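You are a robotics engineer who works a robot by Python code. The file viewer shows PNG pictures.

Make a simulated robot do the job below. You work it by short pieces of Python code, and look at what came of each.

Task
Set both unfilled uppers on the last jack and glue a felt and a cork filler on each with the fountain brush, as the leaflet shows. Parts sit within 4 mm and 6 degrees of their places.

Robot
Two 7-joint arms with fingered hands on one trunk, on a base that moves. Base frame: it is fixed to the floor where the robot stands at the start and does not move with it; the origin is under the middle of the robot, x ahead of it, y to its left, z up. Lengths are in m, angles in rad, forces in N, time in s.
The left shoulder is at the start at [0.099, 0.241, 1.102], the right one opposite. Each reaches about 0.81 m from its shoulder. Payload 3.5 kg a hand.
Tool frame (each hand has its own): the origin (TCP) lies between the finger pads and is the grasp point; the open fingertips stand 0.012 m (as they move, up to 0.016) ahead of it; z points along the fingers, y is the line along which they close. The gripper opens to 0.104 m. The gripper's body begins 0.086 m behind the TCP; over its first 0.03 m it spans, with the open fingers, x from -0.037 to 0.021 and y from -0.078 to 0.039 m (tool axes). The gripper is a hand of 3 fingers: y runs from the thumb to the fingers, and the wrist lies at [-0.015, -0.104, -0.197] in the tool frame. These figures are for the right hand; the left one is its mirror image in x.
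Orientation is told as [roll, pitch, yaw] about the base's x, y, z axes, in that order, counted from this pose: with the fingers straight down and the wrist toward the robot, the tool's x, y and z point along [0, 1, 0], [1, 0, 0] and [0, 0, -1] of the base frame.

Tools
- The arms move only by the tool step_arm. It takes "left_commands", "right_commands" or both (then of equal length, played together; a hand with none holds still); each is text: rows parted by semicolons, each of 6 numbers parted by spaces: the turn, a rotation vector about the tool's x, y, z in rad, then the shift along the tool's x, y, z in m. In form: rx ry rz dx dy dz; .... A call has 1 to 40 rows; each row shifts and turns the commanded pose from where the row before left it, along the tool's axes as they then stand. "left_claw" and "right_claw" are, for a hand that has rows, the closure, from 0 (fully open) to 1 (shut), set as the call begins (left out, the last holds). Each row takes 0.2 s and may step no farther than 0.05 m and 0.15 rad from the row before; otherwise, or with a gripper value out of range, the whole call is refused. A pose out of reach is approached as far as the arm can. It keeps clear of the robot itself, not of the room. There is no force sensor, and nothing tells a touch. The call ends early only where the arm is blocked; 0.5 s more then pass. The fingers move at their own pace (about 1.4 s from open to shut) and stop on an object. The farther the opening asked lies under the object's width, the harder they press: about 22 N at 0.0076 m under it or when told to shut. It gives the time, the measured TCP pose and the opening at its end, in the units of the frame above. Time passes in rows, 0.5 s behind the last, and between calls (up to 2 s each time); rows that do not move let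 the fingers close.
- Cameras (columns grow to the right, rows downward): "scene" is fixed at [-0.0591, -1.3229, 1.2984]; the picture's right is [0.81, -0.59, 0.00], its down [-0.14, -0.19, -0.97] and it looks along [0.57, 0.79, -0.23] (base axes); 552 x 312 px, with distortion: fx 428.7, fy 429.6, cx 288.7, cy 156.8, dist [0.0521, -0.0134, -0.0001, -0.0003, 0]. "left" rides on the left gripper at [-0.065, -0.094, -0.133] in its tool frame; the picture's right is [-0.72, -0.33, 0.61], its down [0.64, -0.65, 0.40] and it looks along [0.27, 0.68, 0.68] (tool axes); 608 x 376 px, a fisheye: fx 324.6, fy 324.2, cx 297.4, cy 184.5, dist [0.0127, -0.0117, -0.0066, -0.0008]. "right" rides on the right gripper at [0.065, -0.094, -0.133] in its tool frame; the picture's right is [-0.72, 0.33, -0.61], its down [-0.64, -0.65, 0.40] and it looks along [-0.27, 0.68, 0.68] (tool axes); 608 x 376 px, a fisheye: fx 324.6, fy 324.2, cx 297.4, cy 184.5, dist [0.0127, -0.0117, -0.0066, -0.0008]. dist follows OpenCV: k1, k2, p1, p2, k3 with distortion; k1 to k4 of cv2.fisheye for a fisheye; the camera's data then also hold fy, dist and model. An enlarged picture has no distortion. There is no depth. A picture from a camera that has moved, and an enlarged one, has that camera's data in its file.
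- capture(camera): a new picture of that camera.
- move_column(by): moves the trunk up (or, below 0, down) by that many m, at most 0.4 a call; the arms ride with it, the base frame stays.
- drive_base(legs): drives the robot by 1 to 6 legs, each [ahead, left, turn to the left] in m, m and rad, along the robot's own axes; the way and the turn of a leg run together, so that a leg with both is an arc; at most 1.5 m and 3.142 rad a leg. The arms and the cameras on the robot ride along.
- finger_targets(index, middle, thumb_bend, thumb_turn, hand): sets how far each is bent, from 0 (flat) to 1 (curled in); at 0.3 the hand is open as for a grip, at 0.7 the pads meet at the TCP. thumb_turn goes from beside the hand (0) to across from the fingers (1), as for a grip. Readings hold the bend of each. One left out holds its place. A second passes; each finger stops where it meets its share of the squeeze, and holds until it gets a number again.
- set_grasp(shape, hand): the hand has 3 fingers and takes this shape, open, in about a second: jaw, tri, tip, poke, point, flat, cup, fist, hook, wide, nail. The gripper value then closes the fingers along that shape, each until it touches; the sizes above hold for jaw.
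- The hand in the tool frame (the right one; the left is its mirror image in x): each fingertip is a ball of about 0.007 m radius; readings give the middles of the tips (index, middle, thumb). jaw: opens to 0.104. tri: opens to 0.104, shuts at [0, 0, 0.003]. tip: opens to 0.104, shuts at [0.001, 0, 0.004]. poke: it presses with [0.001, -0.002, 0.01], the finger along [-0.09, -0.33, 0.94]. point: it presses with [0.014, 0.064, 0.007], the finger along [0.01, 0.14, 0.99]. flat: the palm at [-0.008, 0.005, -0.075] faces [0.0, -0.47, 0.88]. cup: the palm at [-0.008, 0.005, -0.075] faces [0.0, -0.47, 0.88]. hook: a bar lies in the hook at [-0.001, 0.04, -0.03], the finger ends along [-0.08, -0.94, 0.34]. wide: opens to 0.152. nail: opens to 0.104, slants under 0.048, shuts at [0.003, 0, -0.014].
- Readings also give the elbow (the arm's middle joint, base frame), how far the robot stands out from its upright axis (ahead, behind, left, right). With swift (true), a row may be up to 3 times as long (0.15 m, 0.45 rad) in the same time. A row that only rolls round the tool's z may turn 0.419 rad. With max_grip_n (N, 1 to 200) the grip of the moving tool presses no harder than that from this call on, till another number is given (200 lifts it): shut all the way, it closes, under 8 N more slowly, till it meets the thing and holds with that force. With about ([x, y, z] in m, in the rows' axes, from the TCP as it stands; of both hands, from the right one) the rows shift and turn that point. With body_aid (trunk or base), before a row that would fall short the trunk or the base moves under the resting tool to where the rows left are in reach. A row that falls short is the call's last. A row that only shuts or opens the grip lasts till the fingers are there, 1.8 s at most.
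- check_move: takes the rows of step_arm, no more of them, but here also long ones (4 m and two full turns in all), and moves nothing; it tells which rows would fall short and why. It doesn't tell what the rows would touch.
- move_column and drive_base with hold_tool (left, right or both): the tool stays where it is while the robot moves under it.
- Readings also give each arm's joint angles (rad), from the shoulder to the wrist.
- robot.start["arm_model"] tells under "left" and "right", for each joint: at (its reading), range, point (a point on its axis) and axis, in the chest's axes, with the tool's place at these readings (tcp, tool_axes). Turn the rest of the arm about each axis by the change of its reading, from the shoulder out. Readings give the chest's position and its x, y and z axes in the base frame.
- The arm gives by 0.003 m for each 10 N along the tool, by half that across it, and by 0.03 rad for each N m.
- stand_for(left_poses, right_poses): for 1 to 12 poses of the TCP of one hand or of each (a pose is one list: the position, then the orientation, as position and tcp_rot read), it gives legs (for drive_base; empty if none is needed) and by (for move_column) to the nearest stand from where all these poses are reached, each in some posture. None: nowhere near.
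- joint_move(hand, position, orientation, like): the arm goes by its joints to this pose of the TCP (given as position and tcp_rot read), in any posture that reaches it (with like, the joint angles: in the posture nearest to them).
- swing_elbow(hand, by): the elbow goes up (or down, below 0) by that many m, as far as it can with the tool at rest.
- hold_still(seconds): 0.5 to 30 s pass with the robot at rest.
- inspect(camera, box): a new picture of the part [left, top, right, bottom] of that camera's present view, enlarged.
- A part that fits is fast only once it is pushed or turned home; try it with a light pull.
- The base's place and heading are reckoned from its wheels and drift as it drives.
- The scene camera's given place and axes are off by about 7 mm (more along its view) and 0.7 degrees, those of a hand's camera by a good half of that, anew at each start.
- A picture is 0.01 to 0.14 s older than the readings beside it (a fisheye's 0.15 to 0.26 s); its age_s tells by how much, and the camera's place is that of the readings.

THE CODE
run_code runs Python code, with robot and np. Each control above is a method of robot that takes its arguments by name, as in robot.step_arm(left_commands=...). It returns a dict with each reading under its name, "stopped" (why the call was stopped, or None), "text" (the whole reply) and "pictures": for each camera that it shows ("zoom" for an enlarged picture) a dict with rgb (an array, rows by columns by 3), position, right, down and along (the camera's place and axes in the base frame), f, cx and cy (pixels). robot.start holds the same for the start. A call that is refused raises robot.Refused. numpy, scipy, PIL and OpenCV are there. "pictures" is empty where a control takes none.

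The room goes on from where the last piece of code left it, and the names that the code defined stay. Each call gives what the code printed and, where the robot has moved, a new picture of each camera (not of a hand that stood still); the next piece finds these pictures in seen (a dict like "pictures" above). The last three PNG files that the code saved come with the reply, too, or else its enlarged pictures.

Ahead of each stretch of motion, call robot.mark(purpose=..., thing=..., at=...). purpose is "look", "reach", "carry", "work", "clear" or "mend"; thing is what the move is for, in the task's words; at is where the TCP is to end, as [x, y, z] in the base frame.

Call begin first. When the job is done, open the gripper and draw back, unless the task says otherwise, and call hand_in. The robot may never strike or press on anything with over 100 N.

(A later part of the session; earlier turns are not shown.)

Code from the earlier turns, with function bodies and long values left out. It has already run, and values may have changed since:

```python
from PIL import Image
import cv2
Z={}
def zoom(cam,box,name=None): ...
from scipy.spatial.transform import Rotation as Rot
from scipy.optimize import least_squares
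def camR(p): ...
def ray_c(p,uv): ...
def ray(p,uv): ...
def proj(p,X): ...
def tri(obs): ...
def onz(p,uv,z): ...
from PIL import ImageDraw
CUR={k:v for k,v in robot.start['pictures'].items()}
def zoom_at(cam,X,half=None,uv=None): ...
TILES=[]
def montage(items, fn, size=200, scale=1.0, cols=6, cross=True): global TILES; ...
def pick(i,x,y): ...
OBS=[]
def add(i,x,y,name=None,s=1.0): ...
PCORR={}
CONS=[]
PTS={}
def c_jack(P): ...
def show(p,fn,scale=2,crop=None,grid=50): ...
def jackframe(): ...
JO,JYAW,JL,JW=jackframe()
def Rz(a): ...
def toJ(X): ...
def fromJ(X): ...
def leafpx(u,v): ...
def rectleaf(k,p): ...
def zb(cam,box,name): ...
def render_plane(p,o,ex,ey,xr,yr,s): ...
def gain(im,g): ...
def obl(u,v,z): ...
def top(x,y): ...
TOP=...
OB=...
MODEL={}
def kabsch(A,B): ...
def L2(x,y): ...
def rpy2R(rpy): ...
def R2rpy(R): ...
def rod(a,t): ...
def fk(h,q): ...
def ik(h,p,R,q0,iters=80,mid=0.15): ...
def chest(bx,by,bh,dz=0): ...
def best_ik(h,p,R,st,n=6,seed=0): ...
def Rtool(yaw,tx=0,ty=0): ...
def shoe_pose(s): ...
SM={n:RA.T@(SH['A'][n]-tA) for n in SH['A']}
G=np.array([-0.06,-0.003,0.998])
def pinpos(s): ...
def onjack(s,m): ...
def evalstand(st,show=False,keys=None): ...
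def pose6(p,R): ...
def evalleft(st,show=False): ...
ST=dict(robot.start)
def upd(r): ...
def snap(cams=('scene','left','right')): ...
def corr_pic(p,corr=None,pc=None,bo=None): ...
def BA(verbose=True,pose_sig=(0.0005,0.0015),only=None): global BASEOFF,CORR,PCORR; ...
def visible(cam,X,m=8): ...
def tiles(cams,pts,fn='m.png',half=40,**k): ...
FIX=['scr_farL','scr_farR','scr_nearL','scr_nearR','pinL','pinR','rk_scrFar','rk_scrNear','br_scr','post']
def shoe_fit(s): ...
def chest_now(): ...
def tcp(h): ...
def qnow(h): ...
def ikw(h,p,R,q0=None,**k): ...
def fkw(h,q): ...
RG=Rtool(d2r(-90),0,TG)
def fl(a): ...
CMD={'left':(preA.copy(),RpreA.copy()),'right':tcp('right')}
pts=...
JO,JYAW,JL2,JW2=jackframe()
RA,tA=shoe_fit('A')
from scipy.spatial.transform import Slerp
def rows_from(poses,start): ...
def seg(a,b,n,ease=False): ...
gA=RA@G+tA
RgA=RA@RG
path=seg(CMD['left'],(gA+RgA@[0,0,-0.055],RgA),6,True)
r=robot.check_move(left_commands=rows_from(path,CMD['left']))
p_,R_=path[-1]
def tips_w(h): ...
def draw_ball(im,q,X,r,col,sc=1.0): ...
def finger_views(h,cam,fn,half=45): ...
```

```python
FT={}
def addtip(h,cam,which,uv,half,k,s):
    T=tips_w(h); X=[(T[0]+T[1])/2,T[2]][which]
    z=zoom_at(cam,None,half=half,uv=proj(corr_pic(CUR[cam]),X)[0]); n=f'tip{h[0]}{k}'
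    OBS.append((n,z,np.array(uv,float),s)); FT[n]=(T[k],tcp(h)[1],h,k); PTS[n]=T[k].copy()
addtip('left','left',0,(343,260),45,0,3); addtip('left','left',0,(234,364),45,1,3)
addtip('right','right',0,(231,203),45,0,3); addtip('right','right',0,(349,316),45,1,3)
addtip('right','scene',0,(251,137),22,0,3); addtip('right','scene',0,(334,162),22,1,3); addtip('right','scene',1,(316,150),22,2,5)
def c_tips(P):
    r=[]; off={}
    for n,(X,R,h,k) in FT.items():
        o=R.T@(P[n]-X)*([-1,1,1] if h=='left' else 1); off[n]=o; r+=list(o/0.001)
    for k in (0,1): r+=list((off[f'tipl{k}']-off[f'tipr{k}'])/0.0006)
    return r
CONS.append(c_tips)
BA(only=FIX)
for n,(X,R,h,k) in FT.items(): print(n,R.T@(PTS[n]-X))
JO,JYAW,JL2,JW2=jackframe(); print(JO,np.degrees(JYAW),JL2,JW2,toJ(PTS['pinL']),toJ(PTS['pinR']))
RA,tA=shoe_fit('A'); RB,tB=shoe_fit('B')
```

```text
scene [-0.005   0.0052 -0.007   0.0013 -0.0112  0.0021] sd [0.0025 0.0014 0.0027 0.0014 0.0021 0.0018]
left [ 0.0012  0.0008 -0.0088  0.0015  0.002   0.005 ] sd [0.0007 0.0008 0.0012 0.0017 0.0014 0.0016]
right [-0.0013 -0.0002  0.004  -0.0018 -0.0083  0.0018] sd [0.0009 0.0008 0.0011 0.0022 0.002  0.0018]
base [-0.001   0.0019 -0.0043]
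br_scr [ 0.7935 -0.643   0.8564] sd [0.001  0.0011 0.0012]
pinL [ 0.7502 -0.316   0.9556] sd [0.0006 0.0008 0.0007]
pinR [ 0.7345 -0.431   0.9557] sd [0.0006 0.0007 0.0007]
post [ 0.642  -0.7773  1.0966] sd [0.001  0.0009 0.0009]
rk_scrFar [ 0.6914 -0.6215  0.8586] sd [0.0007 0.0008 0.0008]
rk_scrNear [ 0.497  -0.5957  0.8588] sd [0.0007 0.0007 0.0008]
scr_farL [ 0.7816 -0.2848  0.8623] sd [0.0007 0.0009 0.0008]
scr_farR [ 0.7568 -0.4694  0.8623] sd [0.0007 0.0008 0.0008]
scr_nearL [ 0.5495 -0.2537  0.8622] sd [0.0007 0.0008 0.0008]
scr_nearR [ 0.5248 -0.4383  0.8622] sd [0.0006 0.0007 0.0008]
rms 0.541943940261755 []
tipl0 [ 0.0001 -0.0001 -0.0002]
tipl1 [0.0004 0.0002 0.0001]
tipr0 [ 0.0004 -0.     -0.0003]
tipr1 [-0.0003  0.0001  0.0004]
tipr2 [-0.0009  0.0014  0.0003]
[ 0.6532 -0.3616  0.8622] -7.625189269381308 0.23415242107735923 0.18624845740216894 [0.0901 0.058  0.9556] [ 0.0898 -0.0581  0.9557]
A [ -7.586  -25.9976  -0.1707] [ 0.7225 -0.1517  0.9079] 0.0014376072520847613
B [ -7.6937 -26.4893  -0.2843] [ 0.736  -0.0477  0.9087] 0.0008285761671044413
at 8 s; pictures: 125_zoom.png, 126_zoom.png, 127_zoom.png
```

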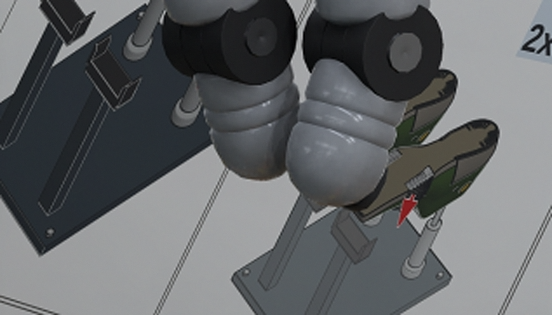

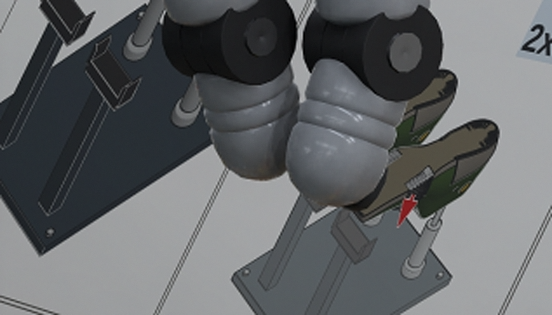

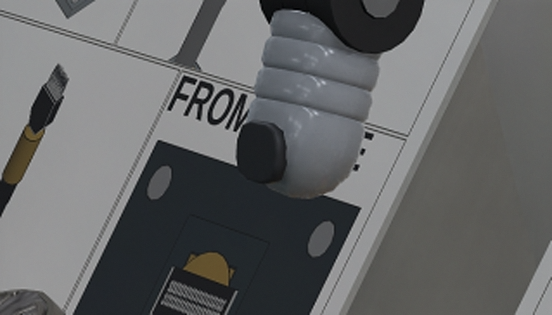

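```python
KS=JL2/JL
SM={n:(v-[0,0,0.8663])*KS for n,v in SM.items()}; MODEL={n:(v-[0,0,0.8663])*KS for n,v in MODEL.items()}
G=np.array([-0.060,-0.003,(0.996-0.8663)*KS])
RA,tA=shoe_fit('A'); RB,tB=shoe_fit('B')
def pinpos(s): return fromJ([0.0899,0.058*s,JO[2]])
def onjack(s,m): return pinpos(s)+Rz(JYAW)@np.array(m)
def go(left=None,right=None,quiet=False,**k):
    if left is not None and right is not None:
        n=max(len(left),len(right)); left=left+[left[-1]]*(n-len(left)); right=right+[right[-1]]*(n-len(right))
    if left is not None: k['left_commands']=rows_from(left,CMD['left'])
    if right is not None: k['right_commands']=rows_from(right,CMD['right'])
    r=upd(robot.step_arm(**k))
    for h,pa in (('left',left),('right',right)):
        if pa is None: continue
        CMD[h]=pa[-1]; p,R=tcp(h)
        if not quiet: print(h,'t',ST['time'],'at',p,'err mm',((p-pa[-1][0])*1000).round(1),'rot deg',np.degrees(Rot.from_matrix(R@pa[-1][1].T).as_rotvec()).round(2),'open',ST[h+'_opening'],'q',ST[h+'_joint angles'],'elbow',ST[h+'_elbow'])
    if r.get('stopped'): print(r['text'])
    return r
def spline(keys,n,ease=True):
    # smooth path through key poses, n rows, even in a mixed length
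    from scipy.interpolate import PchipInterpolator
    from scipy.spatial.transform import RotationSpline
    P=np.array([k[0] for k in keys]); Rs=Rot.from_matrix([k[1] for k in keys])
    d=np.hypot(np.linalg.norm(np.diff(P,axis=0),axis=1),0.25*(Rs[:-1].inv()*Rs[1:]).magnitude()); s=np.r_[0,np.cumsum(d)]/d.sum()
    x=np.arange(1,n+1)/n
    if ease=='out': x=0.35*x+0.65*np.sin(x*np.pi/2)
    elif ease=='in': x=0.35*x+0.65*(1-np.cos(x*np.pi/2))
    elif ease: x=0.4*x+0.6*(3*x**2-2*x**3)
    x=np.clip(x,0,1)
    rv=(Rs[0].inv()*Rs).as_rotvec()
    if np.linalg.norm(rv,axis=1).max()<1.5: Ro=Rs[0]*Rot.from_rotvec(PchipInterpolator(s,rv)(x))
    else: Ro=RotationSpline(s,Rs)(x)
    return list(zip(PchipInterpolator(s,P)(x),Ro.as_matrix()))
def maxstep(path,start):
    P=np.array([start[0]]+[a[0] for a in path]); Rs=Rot.from_matrix([start[1]]+[a[1] for a in path])
    return np.linalg.norm(np.diff(P,axis=0),axis=1).max(),(Rs[:-1].inv()*Rs[1:]).magnitude().max()
gA=RA@G+tA; RgA=RA@RG
path=spline([CMD['left'],(gA+np.array([-0.022,0.003,0.06]),RgA),(gA,RgA)],10)
print(maxstep(path,CMD['left']))
robot.mark(purpose='reach',thing='first unfilled upper',at=fl(gA))
go(left=path,left_claw=0.18)
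go(left=[CMD['left']],left_claw=1.0)
print(ST['left_fingertips'],ST['left_bend'])
```

```text
A [ -7.586  -25.9976  -0.1707] [ 0.7238 -0.1519  0.9062] 0.0011703382872733405
B [ -7.6937 -26.4893  -0.2843] [ 0.7376 -0.0479  0.907 ] 0.0006063237107650473
(np.float64(0.02382680821926317), np.float64(0.03821776775706813))
left t 10.1 at [ 0.7222 -0.1529  0.908 ] err mm [-1.6 -1.   1.8] rot deg [0.11 0.07 0.03] open 0.0858 q [1.595, 1.068, -1.401, 1.916, -1.559, 0.756, 2.164] elbow [0.459, 0.1753, 1.076]
left t 12.7 at [ 0.7223 -0.1532  0.9073] err mm [-1.5 -1.3  1.1] rot deg [0.11 0.07 0.03] open 0.0498 q [1.595, 1.072, -1.401, 1.916, -1.555, 0.756, 2.161] elbow [0.4584, 0.1781, 1.0716]
[[-0.0057, 0.0316, 0.0042], [0.0109, 0.0326, 0.0041], [-0.0018, -0.0354, 0.0029]] [0.51, 0.51, 0.5, 1.0]
at 13 s; pictures: scene, left
```

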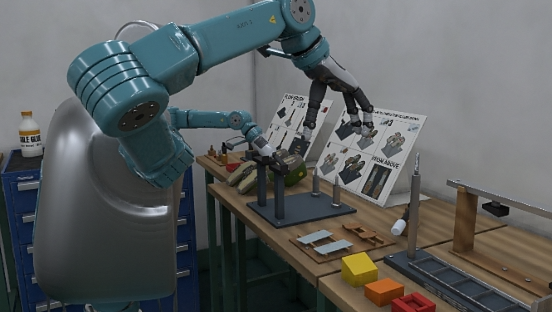

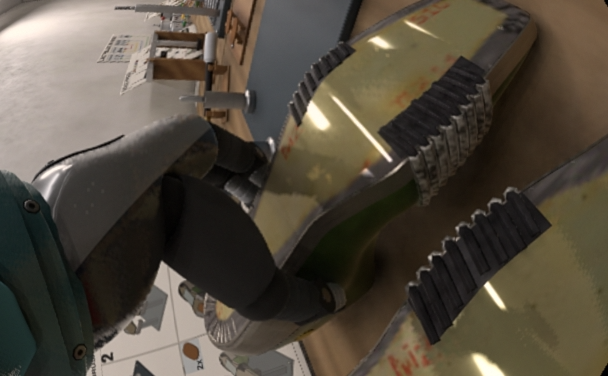

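```python
snap(('left','scene'))
SF=['sRb','sRf','sLb','sLf','wL','pL1i','pL1o','pR1i','pRbo']
def overlay(cam,pts,fn,scale=2,g=1.4,p=None,lines=None):
    p=p or CUR[cam]; q=corr_pic(p); im=Image.fromarray(gain(cv2.resize(p['rgb'],None,fx=scale,fy=scale,interpolation=cv2.INTER_CUBIC),g)); d=ImageDraw.Draw(im)
    for n,X in pts.items():
        u,v=(proj(q,X)[0]+0.5)*scale-0.5; d.ellipse([u-2,v-2,u+2,v+2],outline=(255,0,0)); d.text((u+4,v-4),n,fill=(0,255,255))
    for L in (lines or []):
        uv=(proj(q,L)+0.5)*scale-0.5; d.line([tuple(a) for a in uv],fill=(255,0,255))
    im.save(fn)
overlay('left',{n:RA@SM[n]+tA for n in SF},'a.png',g=1.8)
tiles(['left'],{n:RA@SM[n]+tA for n in SF}|{n:PTS[n] for n in ['pinL','scr_farL','BsRb','BsRf']},half=70)
```

```text
at 13 s; pictures: a.png, m.png
```

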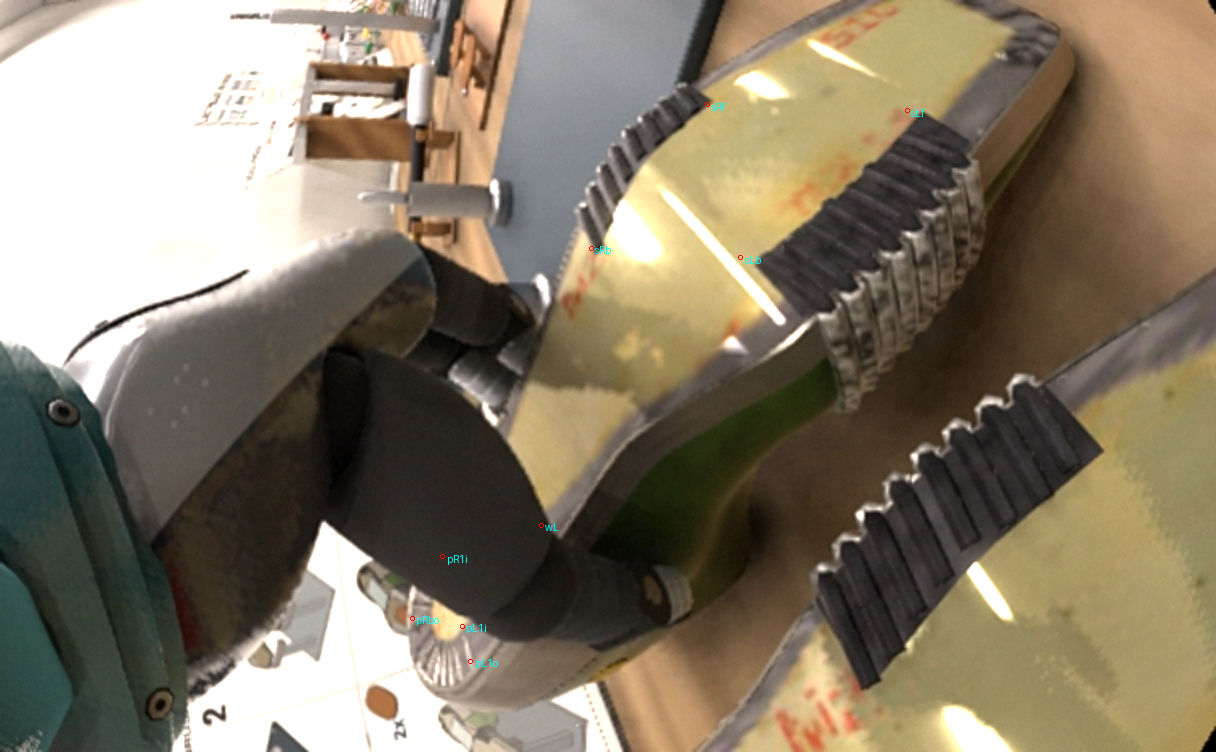

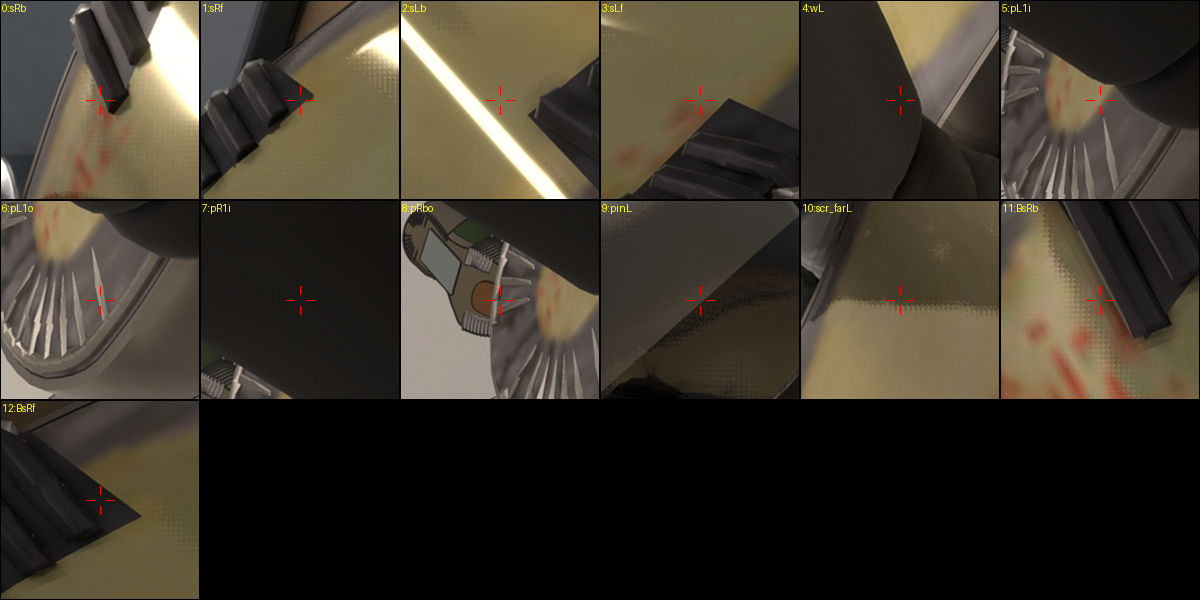

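```python
add(11,1143,339,s=3); add(12,141,516,s=2)
INH=[(n,)+pick(i,*xy)[1:] for i,n,xy in [(0,'sRb',(113,114)),(1,'sRf',(314,96)),(2,'sLb',(528,115)),(3,'sLf',(729,99)),(5,'pL1i',(1103,117)),(6,'pL1o',(105,319)),(8,'pRbo',(502,301))]]
tiles(['left'],{n:PTS[n] for n in ['pinR','post','rk_scrFar','br_scr']},half=50)
```

```text
at 13 s; pictures: m.png
```

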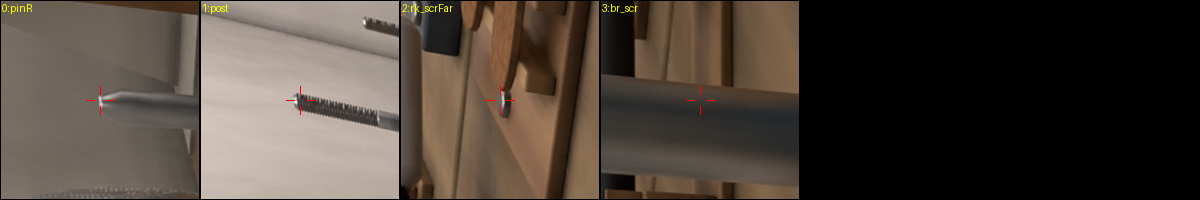

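```python
add(0,100,102); add(1,295,101,s=1.5); add(2,503,103,s=1.5)
BA(only=FIX+['BsRb','BsRf'])
for n,(X,R,h,k) in FT.items(): print(n,R.T@(PTS[n]-X))
print({k:v for k,v in PCORR.items()})
JO,JYAW,JL2,JW2=jackframe(); print(JO,np.degrees(JYAW),JL2,JW2,toJ(PTS['pinL']),toJ(PTS['pinR']))
RA,tA=shoe_fit('A'); RB,tB=shoe_fit('B')
def pnp(obs,R0_,t0_,model=None,prior=(0.01,0.1),s=2.0):
    model=model or SM; c=np.array([-0.06,0,0.14])
    qs=[(model[n],corr_pic(p),np.array(uv)) for n,p,uv in obs]
    def pose(x):
        R=Rot.from_rotvec(x[3:]).as_matrix()@R0_; return R,R0_@c+t0_+x[:3]-R@c
    def f(x):
        R,t=pose(x); return np.concatenate([(proj(q,R@m+t)[0]-uv)/s for m,q,uv in qs]+[x[:3]/prior[0],x[3:]/prior[1]])
    sol=least_squares(f,np.zeros(6),x_scale=1e-3); print('shift mm',(sol.x[:3]*1000).round(1),'turn deg',np.degrees(sol.x[3:]).round(2),'res px',(sol.fun[:-6].reshape(-1,2)*s).round(0).tolist())
    return pose(sol.x)
Rn,tn=pnp(INH,RA,tA)
```

```text
scene [-0.0046  0.0056 -0.0076  0.0016 -0.0115  0.0022] sd [0.0025 0.0014 0.0025 0.0013 0.0021 0.0018]
left [ 0.0005  0.0003 -0.0085  0.0007  0.0028  0.0053] sd [0.0007 0.0007 0.0011 0.0016 0.0013 0.0015]
right [-0.0012 -0.0003  0.0041 -0.0016 -0.0089  0.0017] sd [0.0009 0.0008 0.0011 0.0021 0.002  0.0018]
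base [-0.0014  0.0019 -0.004 ]
BsRb [ 0.67   -0.0539  0.9206] sd [0.0011 0.0009 0.0013]
BsRf [ 0.6314 -0.0531  0.901 ] sd [0.001  0.0009 0.0015]
br_scr [ 0.7938 -0.6425  0.8557] sd [0.0009 0.001  0.0011]
pinL [ 0.7501 -0.3155  0.9555] sd [0.0006 0.0007 0.0007]
pinR [ 0.7345 -0.4305  0.9556] sd [0.0005 0.0007 0.0007]
post [ 0.6424 -0.7771  1.0965] sd [0.0009 0.0008 0.0008]
rk_scrFar [ 0.6918 -0.621   0.8581] sd [0.0006 0.0007 0.0007]
rk_scrNear [ 0.4971 -0.5953  0.8584] sd [0.0007 0.0007 0.0007]
scr_farL [ 0.7816 -0.2841  0.8621] sd [0.0007 0.0008 0.0007]
scr_farR [ 0.7569 -0.4688  0.8621] sd [0.0006 0.0007 0.0008]
scr_nearL [ 0.5494 -0.2532  0.8621] sd [0.0007 0.0007 0.0007]
scr_nearR [ 0.5248 -0.4378  0.8621] sd [0.0006 0.0007 0.0007]
rms 0.6093448207654186 []
tipl0 [ 0.0001 -0.0001 -0.0002]
tipl1 [0.0004 0.0002 0.0001]
tipr0 [ 0.0004  0.     -0.0002]
tipr1 [-0.0003  0.0001  0.0004]
tipr2 [-0.0009  0.0014  0.0004]
{('left', 0): array([-0.0001,  0.    ,  0.0002,  0.    , -0.    , -0.0001]), ('right', 0): array([ 0.0002,  0.    , -0.0001,  0.0007,  0.0001,  0.    ]), ('left', 1): array([-0.0005,  0.0004,  0.0003,  0.0012,  0.0005,  0.0005]), ('right', 1): array([0.0001, 0.0004, 0.0001, 0.0002, 0.    , 0.0007]), ('left', 2): array([-0.0005,  0.0005, -0.0005, -0.0002,  0.001 , -0.0001]), ('right', 3): array([-0.0003, -0.0004, -0.    , -0.0005,  0.0003, -0.0006]), ('left', 4): array([ 0.0002, -0.001 , -0.    ,  0.0003,  0.    , -0.0007])}
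[ 0.6532 -0.361   0.8621] -7.593358400451604 0.23419136165399793 0.18628878927199463 [0.0901 0.0579 0.9555] [ 0.0898 -0.0581  0.9556]
A [ -7.5727 -25.957   -0.0655] [ 0.7236 -0.1513  0.9062] 0.0012122733189447686
B [ -7.9797 -26.8269   0.5891] [ 0.7377 -0.0469  0.907 ] 0.0012441602777835837
shift mm [-0.5  1.2  0.4] turn deg [-0.38  0.31 -0.74] res px [[-3.0, -7.0], [2.0, 2.0], [-3.0, 1.0], [2.0, 2.0], [2.0, -3.0], [0.0, -3.0], [1.0, 9.0]]
at 13 s; pictures: none, as the robot has not moved
```

```python
def inhand(h,R,t):
    p,Rt=tcp(h); return Rt.T@R,Rt.T@(t-p)
HR,Ht=inhand('left',Rn,tn)
def hand_for(Rs,ts): 
    Rt=Rs@HR.T; return ts-Rt@Ht,Rt
def seat(s,dz=0): return hand_for(Rz(JYAW),pinpos(s)+[0,0,dz])
p0,Rr0=CMD['left']; pS,RS=seat(-1,0.062)
up=(np.array([0.712,-0.165,pS[2]]),RS)
mid=(p0+[0,0,0.04],Slerp([0,1],Rot.from_matrix([Rr0,RS]))(0.15).as_matrix())
path=spline([CMD['left'],mid,up],12); print(maxstep(path,CMD['left']),pS)
print(robot.check_move(left_commands=rows_from(path+[seat(-1,0.062),seat(-1,0)],CMD['left']))['text'])
robot.mark(purpose='carry',thing='first upper to the right pin of the last jack',at=fl(seat(-1)[0]))
go(left=path)
```

```text
(np.float64(0.01641442560210646), np.float64(0.05283992204559507)) [ 0.6744 -0.4285  1.0553]
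every row is in reach
left fingertips at the last pose, as now bent (base frame): [[0.665, -0.459, 0.988], [0.682, -0.462, 0.99], [0.678, -0.394, 0.99]]
left t 15.5 at [ 0.7119 -0.1659  1.056 ] err mm [-0.1 -0.9  0.7] rot deg [ 0.4  -0.08 -0.04] open 0.0492 q [1.941, 0.759, -1.285, 1.428, -1.127, 1.45, 2.281] elbow [0.5162, 0.1066, 1.1448]
at 16 s; pictures: scene, left
```

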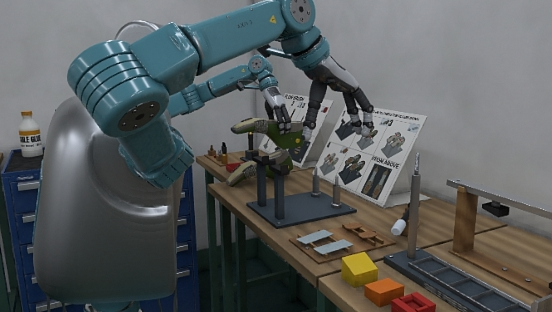

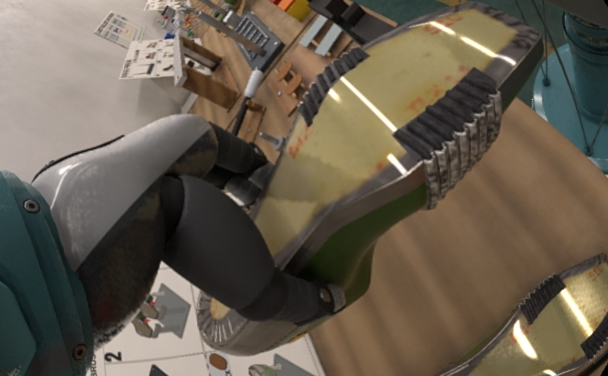

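```python
snap(('left','scene'))
def held(h='left'):
    p,Rt=tcp(h); return Rt@HR,Rt@Ht+p
Rh,th=held()
tiles(['left'],{n:Rh@SM[n]+th for n in ['sRb','sRf','sLb','sLf','pL1i','pL1o','pRbo','tL']},half=70,size=300,cols=4)
z=zb('scene',[225,100,325,175],'s_up'); show(z,'a.png',scale=2.2)
```

```text
at 16 s; pictures: m.png, a.png
```

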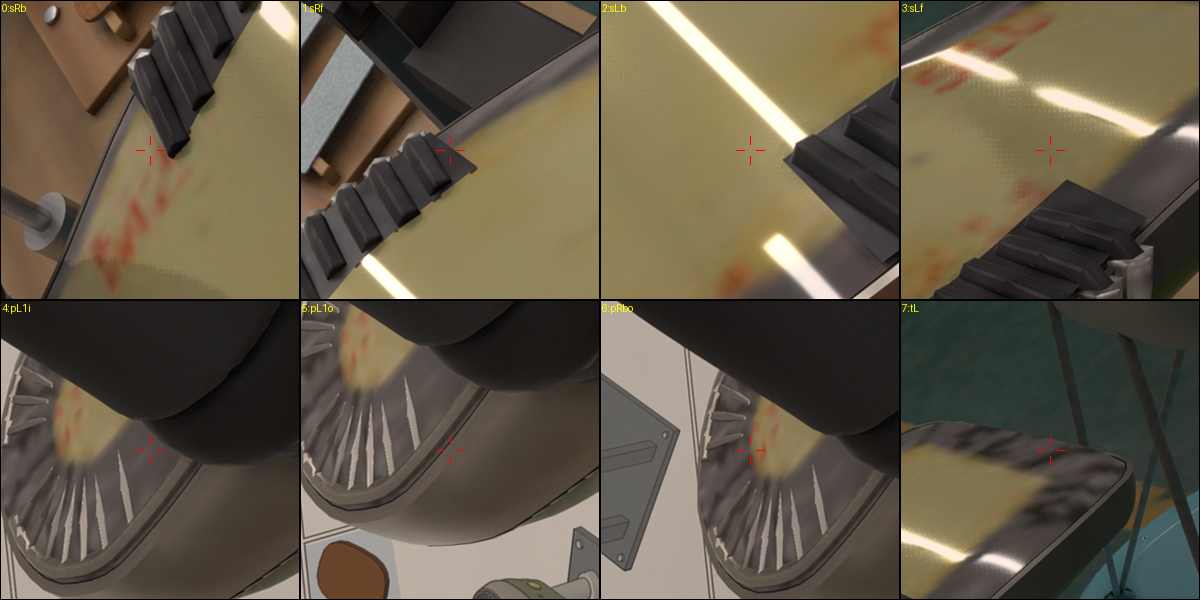

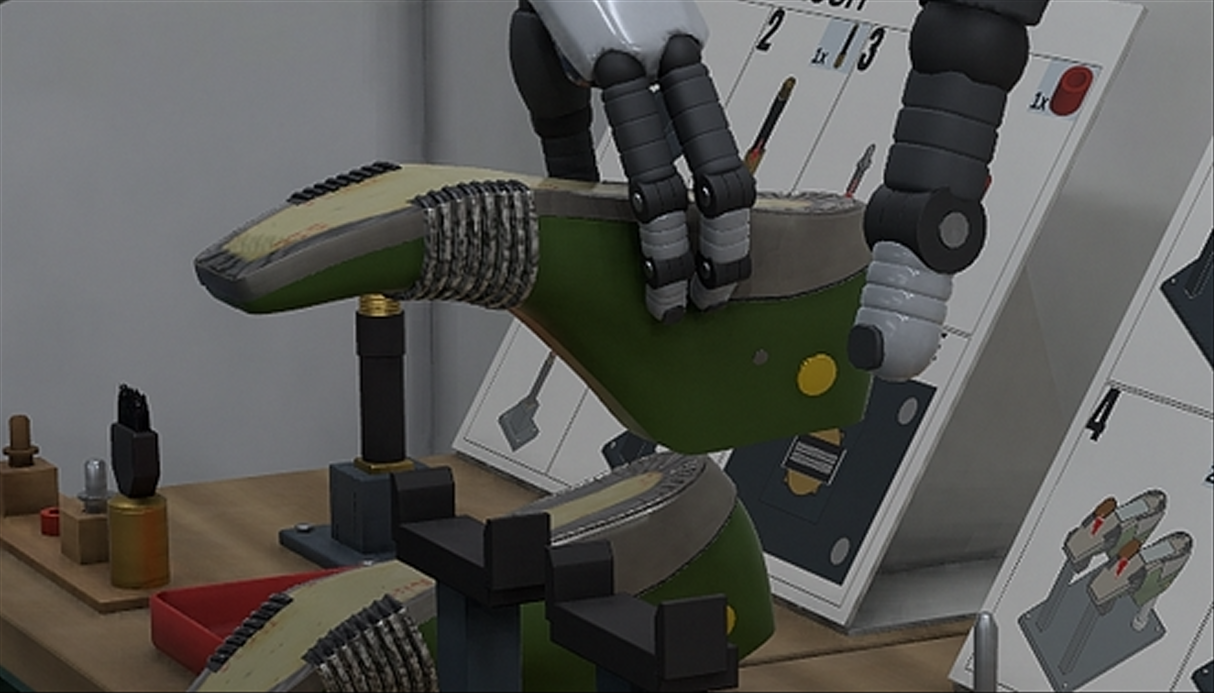

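```python
SO={'Atab':[], 'Btab':[], 'Agrip':[], 'Aup':[]}
for n,p,uv,s in OBS:
    if n[0] in 'AB' and n[1:] in SM: SO[n[0]+'tab'].append((n[1:],p,uv,s))
SO['Agrip']=[(n,p,uv,3.0) for n,p,uv in INH]
SO['Aup']=[(n,)+pick(i,*xy)[1:]+(3.0,) for i,n,xy in [(0,'sRb',(173,158)),(1,'sRf',(476,169)),(2,'sLb',(783,160)),(3,'sLf',(1067,180)),(4,'pL1i',(119,451)),(5,'pL1o',(417,448)),(6,'pRbo',(706,447))]]
SO['Aup']+=[('dot',Z['s_up'],np.array([816,375])/2.2,1.0),('riv',Z['s_up'],np.array([760,357])/2.2,1.0),('sRf',Z['s_up'],np.array([409,200])/2.2,2.0),('sLf',Z['s_up'],np.array([302,204])/2.2,2.0),('sLb',Z['s_up'],np.array([403,168])/2.2,2.0)]
SO['Atab']+=[('dot',Z['r_heels'],np.array([867,577])/1.7,1.5),('riv',Z['r_heels'],np.array([795,610])/1.7,1.5),('dot',Z['s_shoes2'],np.array([1043,455])/2.2,1.0),('riv',Z['s_shoes2'],np.array([959,472])/2.2,1.0),('sLb',Z['s_shoes2'],np.array([405,421])/2.2,2.0),('sLf',Z['s_shoes2'],np.array([292,530])/2.2,2.0),('sRf',Z['s_shoes2'],np.array([421,516])/2.2,2.0)]
SO['Btab']+=[('dot',Z['r_heels'],np.array([514,188])/1.7,1.5),('riv',Z['r_heels'],np.array([426,208])/1.7,1.5),('cc',Z['r_heels'],np.array([330,212])/1.7,1.5),('wR',Z['r_heels'],np.array([207,45])/1.7,1.5),('sLb',Z['s_shoes2'],np.array([252,331])/2.2,2.0),('sLf',Z['s_shoes2'],np.array([142,436])/2.2,2.0),('sRf',Z['s_shoes2'],np.array([262,416])/2.2,2.0)]
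SM['dot']=np.array([-0.004,-0.026,0.09]); SM['riv']=np.array([-0.028,-0.028,0.098])
SP={'Atab':(RA,tA),'Btab':(RB,tB),'Agrip':(Rn,tn),'Aup':(Rh,th)}
OB['dot']=(716,430); OB['riv']=(681,440)
def m2old(m): return m/KS+[0.0893,-0.0576,0.8663]
def shoeBA(show=()):
    ns=sorted({o[0] for k in SO for o in SO[k]}); ks=list(SO); c=np.array([-0.06,0,0.14])
    qs={k:[(ns.index(n),corr_pic(p),ray_c(p,uv)[0],p['f']/s) for n,p,uv,s in SO[k]] for k in ks}
    arr={k:(np.array([a[0] for a in v]),np.array([a[1]['position'] for a in v]),np.array([camR(a[1]) for a in v]),np.array([a[2] for a in v]),np.array([a[3] for a in v])) for k,v in qs.items()}
    def un(x):
        M=x[:3*len(ns)].reshape(-1,3); P={}
        for i,k in enumerate(ks):
            y=x[3*len(ns)+6*i:][:6]; R0_,t0_=SP[k]; R=Rot.from_rotvec(y[3:]).as_matrix()@R0_; P[k]=(R,R0_@c+t0_+y[:3]-R@c)
        return M,P
    def f(x):
        M,P=un(x); r=[]
        for k in ks:
            ni,pos,Rc,rc,w=arr[k]; X=M[ni]@P[k][0].T+P[k][1]; d=np.einsum('ki,kij->kj',X-pos,Rc); L=np.linalg.norm(d,axis=1); d/=L[:,None]
            ww=1/np.hypot(1/w,0.0005/L); r.append((np.cross(d,rc)*ww[:,None]).ravel())
        for i,n in enumerate(ns):
            u,v,z=m2old(M[i])
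            if n in TOP: a,b=top(*TOP[n]); r.append(np.array([u-a,v-(b-0.1152)])/0.0007)
            if n in OB: r.append((obl(u,v,z)-OB[n])/3.0)
            r.append((M[i]-SM[n])/0.02)
        return np.concatenate(r)
    x0=np.r_[np.concatenate([SM[n] for n in ns]),np.zeros(6*len(ks))]
    sol=least_squares(f,x0,x_scale=1e-3,loss='soft_l1',f_scale=2); M,P=un(sol.x)
    for i,n in enumerate(ns): SM[n]=M[i]
    SP.update(P); print('cost',round(sol.cost,1),len(sol.fun))
    for k in ks:
        if not show or k in show:
            R,t=P[k]; res=[(n,p['cam'][0],round(float(np.linalg.norm(np.cross(R@SM[n]+t-corr_pic(p)['position'],ray(corr_pic(p),uv)[0]))*1000),1)) for n,p,uv,s in SO[k]]
            print(k,Rot.from_matrix(R).as_euler('ZYX',degrees=True),'hole',R@[0,0,0.0616]+t,[a for a in res if a[2]>0.8])
shoeBA()
for n in SM: print(n,SM[n])
Rh2,th2=SP['Aup']
z=Z['s_up']
cone=[np.array([[u,v,0.0616] for u in (-0.075,0.02)])@Rh2.T+th2 for v in (-0.012,-0.02)]
overlay('scene',{n:Rh2@SM[n]+th2 for n in ['dot','riv','cc','sRb','sRf']}|{'hole':Rh2@[0,0,0.0616]+th2},'a.png',scale=2.2,p=z,lines=cone)
```

```text
cost 25.7 336
Atab [ -7.7374 -26.1323   0.0414] hole [ 0.8055 -0.1593  0.8748] [('sLf', 's', 1.6)]
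Btab [ -7.9894 -26.4177   0.1968] hole [ 0.8199 -0.0551  0.8753] [('cc', 'r', 1.1)]
Agrip [ -8.2635 -25.3648   0.489 ] hole [ 0.8045 -0.1577  0.8735] []
Aup [-7.846  -3.7986  1.5621] hole [ 0.7782 -0.1665  0.9961] [('sLb', 's', 1.6)]
sRb [-0.1129 -0.0197  0.1685]
sRf [-0.1557 -0.024   0.1683]
sLb [-0.1372  0.0204  0.1717]
sLf [-0.1781  0.0186  0.1646]
wR [-0.0609 -0.0226  0.1563]
wL [-0.0609  0.018   0.1565]
tL [-0.208   0.0153  0.1569]
tR [-0.2098 -0.0135  0.1603]
spot [-0.1717 -0.0018  0.1703]
cc [-0.051  -0.0326  0.1197]
pR1i [-0.004  -0.0122  0.1425]
pR1o [-0.0038 -0.0232  0.1416]
pL1i [-0.0042  0.0126  0.1432]
pL1o [-0.0039  0.024   0.1431]
pRbi [ 0.0163 -0.0046  0.1445]
pRbo [ 0.0266 -0.0088  0.1408]
pLbi [0.0173 0.0036 0.1453]
pLbo [0.027  0.0074 0.1465]
dot [ 0.0004 -0.0219  0.0815]
riv [-0.0233 -0.0241  0.0927]
at 16 s; pictures: a.png
```

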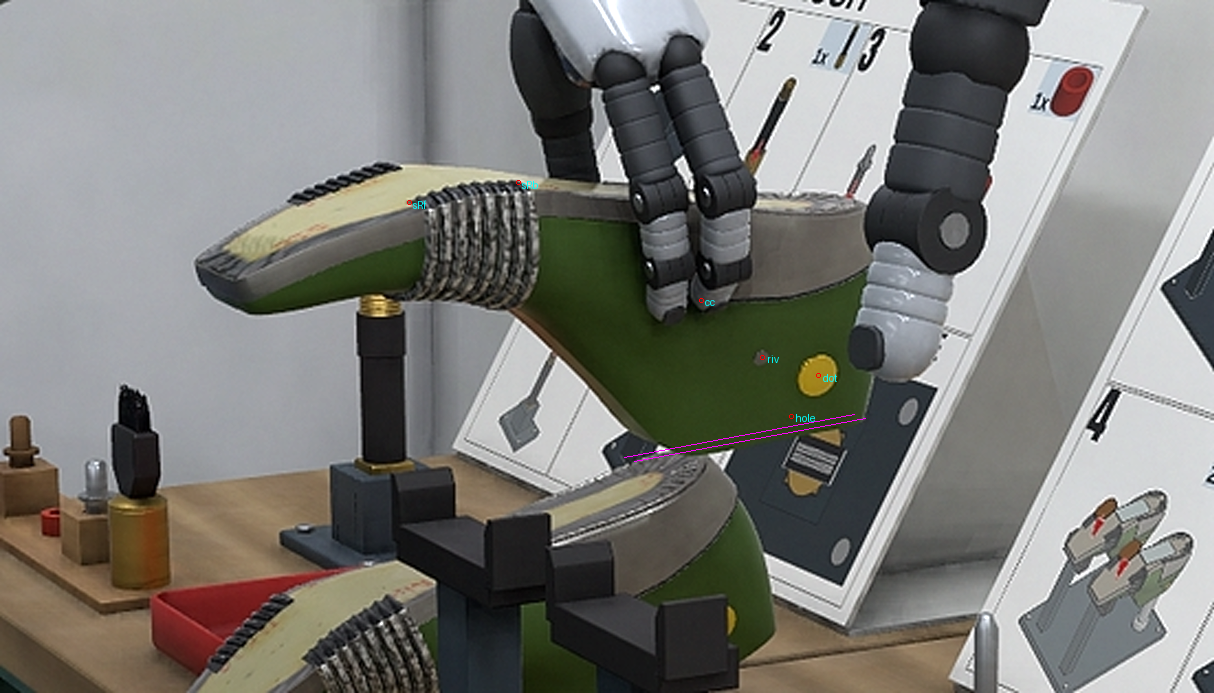

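```python
HR,Ht=inhand('left',*SP['Aup'])
a=seat(-1,0.062); b=seat(-1,0.041)
path=spline([CMD['left'],((CMD['left'][0]+a[0])/2+[0,0,0.004],a[1]),(a[0]+[0.003,0.02,0],a[1]),b],14); print(maxstep(path,CMD['left']))
go(left=path)
snap(('left','scene','right'))
Rh,th=held()
INF=['sRb','sRf','sLb','sLf','pL1i','pL1o','pRbo']
tiles(['left'],{n:Rh@SM[n]+th for n in INF}|{'scr_nearL':PTS['scr_nearL']},half=70,size=300,cols=4)
z=zb('scene',[260,130,360,205],'s_hov'); overlay('scene',{'dot':Rh@SM['dot']+th,'pin':PTS['pinR'],'riv':Rh@SM['riv']+th},'a.png',scale=2.2,p=z)
```

```text
(np.float64(0.02668514179134484), np.float64(0.013619713319813917))
left t 18.7 at [ 0.6718 -0.4295  1.0297] err mm [-0.8 -0.6  0.7] rot deg [-0.08  0.03  0.16] open 0.0488 q [1.967, 0.108, -1.407, 1.131, -1.225, 1.204, 2.588] elbow [0.5545, -0.0797, 1.1598]
at 19 s; pictures: scene, left, m.png, a.png
```

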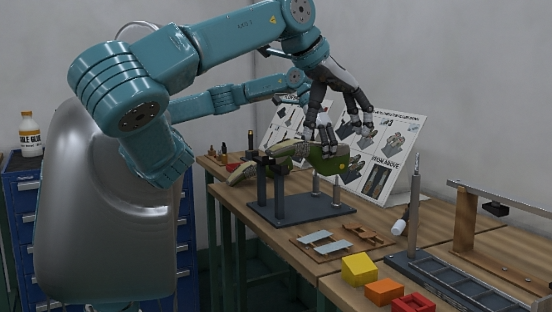

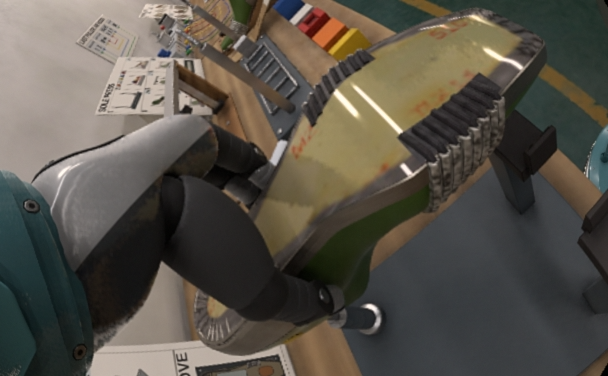

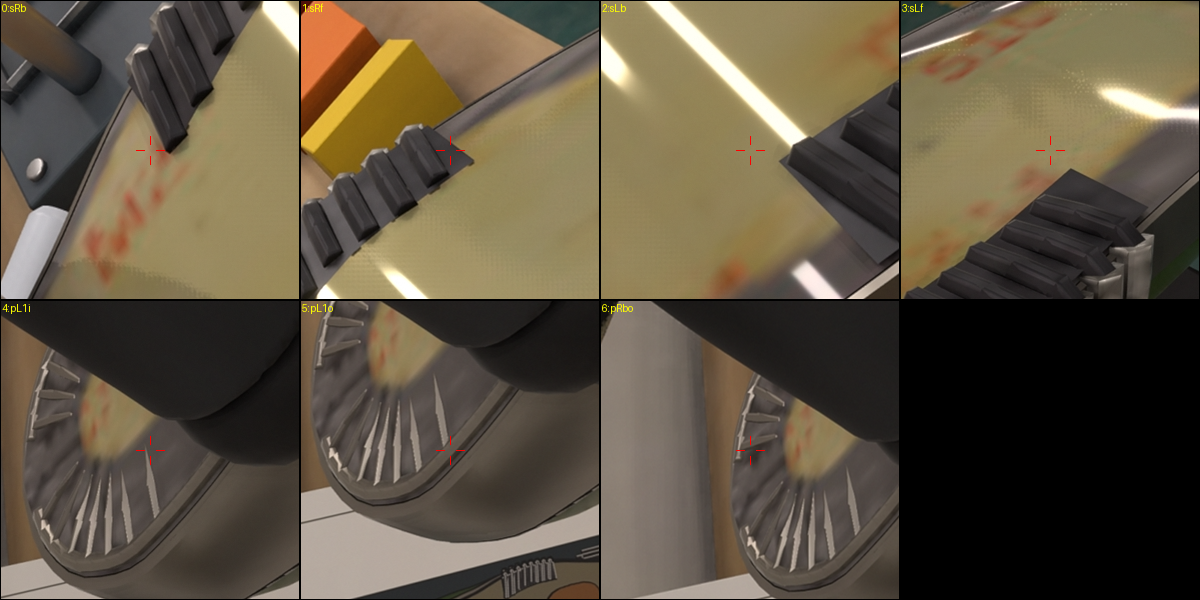

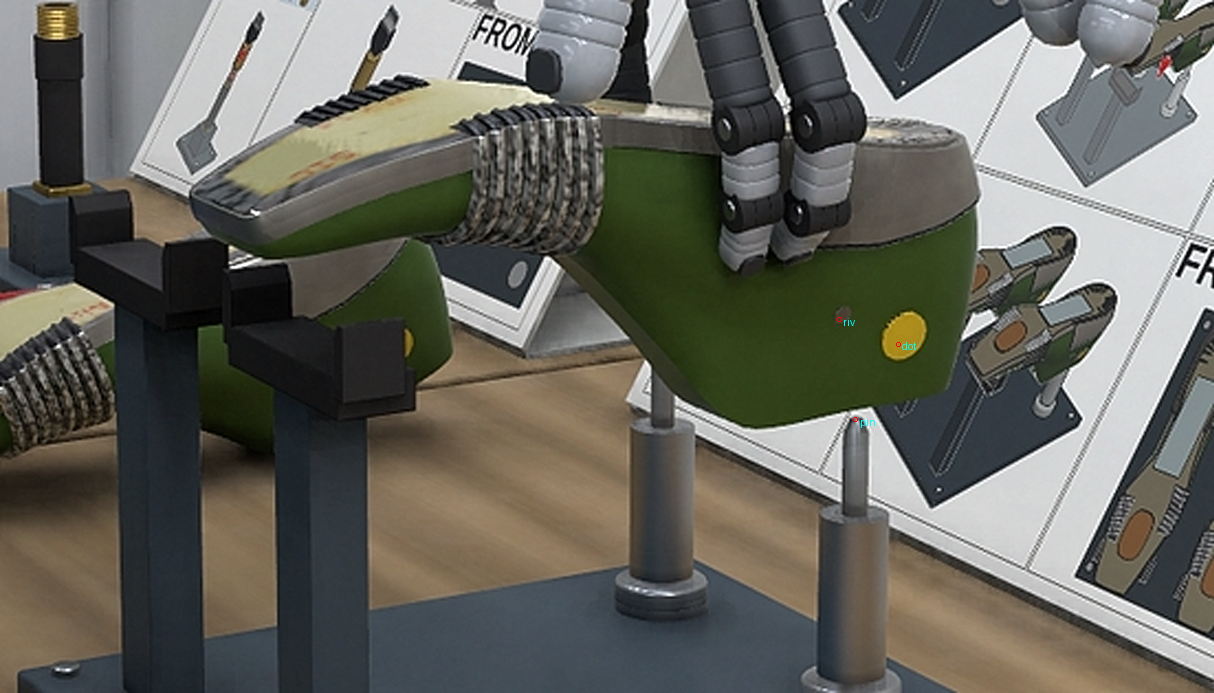

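```python
def addshoe(key,picks,scene=None,z=None,init=None):
    SO[key]=[(TILES[i][0],)+pick(i,*xy)[1:]+(3.0,) for i,xy in picks.items()]
    for n,xy in (scene or {}).items(): SO[key].append((n,z,np.array(xy)/2.2,1.0 if n in('dot','riv') else 2.0))
    SP[key]=init or held(); shoeBA(show=[key])
addshoe('Ahov',{0:(171,153),1:(474,161),2:(779,161),3:(1071,169),4:(146,448),5:(446,446),6:(741,451)},{'dot':(904,337),'riv':(843,315),'sRf':(456,126),'sLf':(307,124),'sLb':(428,80)},Z['s_hov'])
print('pin',PTS['pinR'],pinpos(-1))
def circ(c,r,n=40): return np.array([c+[r*np.cos(t),r*np.sin(t),0] for t in np.linspace(0,2*np.pi,n)])
z=zb('left',[300,270,400,370],'l_pin'); P_=pinpos(-1)
overlay('left',{'tip':PTS['pinR']},'a.png',scale=1.5,p=z,lines=[circ(P_+[0,0,0.0616],0.011),circ(P_+[0,0,0.007],0.011),circ(P_+[0,0,-0.002],0.016)])
```

```text
cost 28.0 372
Ahov [-7.7073 -1.6903 -1.0419] hole [ 0.7355 -0.4325  0.967 ] [('sRf', 's', 1.9), ('sLf', 's', 1.6), ('sLb', 's', 1.5)]
pin [ 0.7345 -0.4305  0.9556] [ 0.7346 -0.4304  0.8621]
at 19 s; pictures: a.png
```

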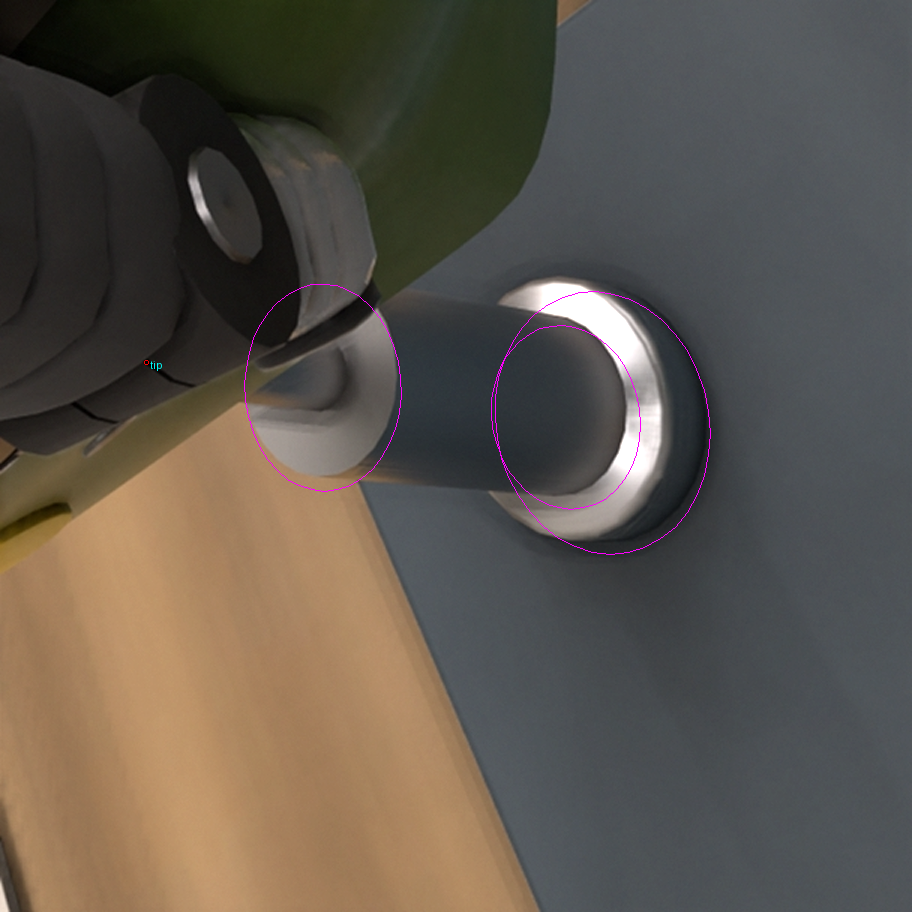

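```python
OBS.append(('shR',Z['l_pin'],np.array([322,378])/1.5,3)); OBS.append(('shR',Z['s_hov'],np.array([854,512])/2.2,1)); OBS.append(('shL',Z['s_hov'],np.array([662,426])/2.2,1))
OBS.append(('pinR',Z['s_hov'],np.array([856,418])/2.2,1))
PTS['shR']=pinpos(-1)+[0,0,0.0616]; PTS['shL']=pinpos(1)+[0,0,0.0616]
CONS.append(lambda P:list((P['shR']-P['pinR'])[:2]/0.0001)+list((P['shL']-P['pinL'])[:2]/0.0001)+[(P['shR'][2]-P['shL'][2])/0.0002])
BA(only=['pinL','pinR','shR'])
JO,JYAW,JL2,JW2=jackframe()
shoeBA(show=['Aup','Ahov'])
Rh2,th2=SP['Ahov']
z=zb('left',[190,230,380,376],'l_heel'); overlay('left',{'dotL':Rh2@[0.0004,0.021,0.0815]+th2,'hole':Rh2@[0,0,0.0616]+th2,'tip':PTS['pinR']},'a.png',scale=1.6,p=z)
z=zb('right',[50,0,150,70],'r_pin'); overlay('right',{'dot':Rh2@SM['dot']+th2,'hole':Rh2@[0,0,0.0616]+th2,'tip':PTS['pinR'],'sh':PTS['shR']},'b.png',scale=1.3,p=z)
```

```text
scene [-0.0044  0.0057 -0.0079  0.0018 -0.0119  0.0026] sd [0.0024 0.0014 0.0024 0.0013 0.002  0.0017]
left [ 0.0004  0.0004 -0.0088  0.0007  0.0029  0.0056] sd [0.0006 0.0007 0.001  0.0016 0.0013 0.0014]
right [-0.0012 -0.0002  0.0037 -0.0017 -0.0091  0.002 ] sd [0.0009 0.0008 0.001  0.0021 0.0019 0.0017]
base [-0.0014  0.0021 -0.004 ]
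pinL [ 0.75   -0.3153  0.9556] sd [0.0005 0.0007 0.0007]
pinR [ 0.7343 -0.4303  0.9557] sd [0.0005 0.0007 0.0007]
shR [ 0.7343 -0.4303  0.9248] sd [0.0005 0.0007 0.0009]
rms 0.6000714857068828 []
cost 28.1 372
Aup [-7.9252 -3.7643  1.6182] hole [ 0.7782 -0.1663  0.9963] [('dot', 's', 0.9), ('riv', 's', 0.9), ('sLb', 's', 1.8)]
Ahov [-7.7239 -1.6871 -0.715 ] hole [ 0.7359 -0.4318  0.9671] [('sRf', 's', 1.6), ('sLf', 's', 1.9), ('sLb', 's', 1.7)]
at 19 s; pictures: a.png, b.png
```

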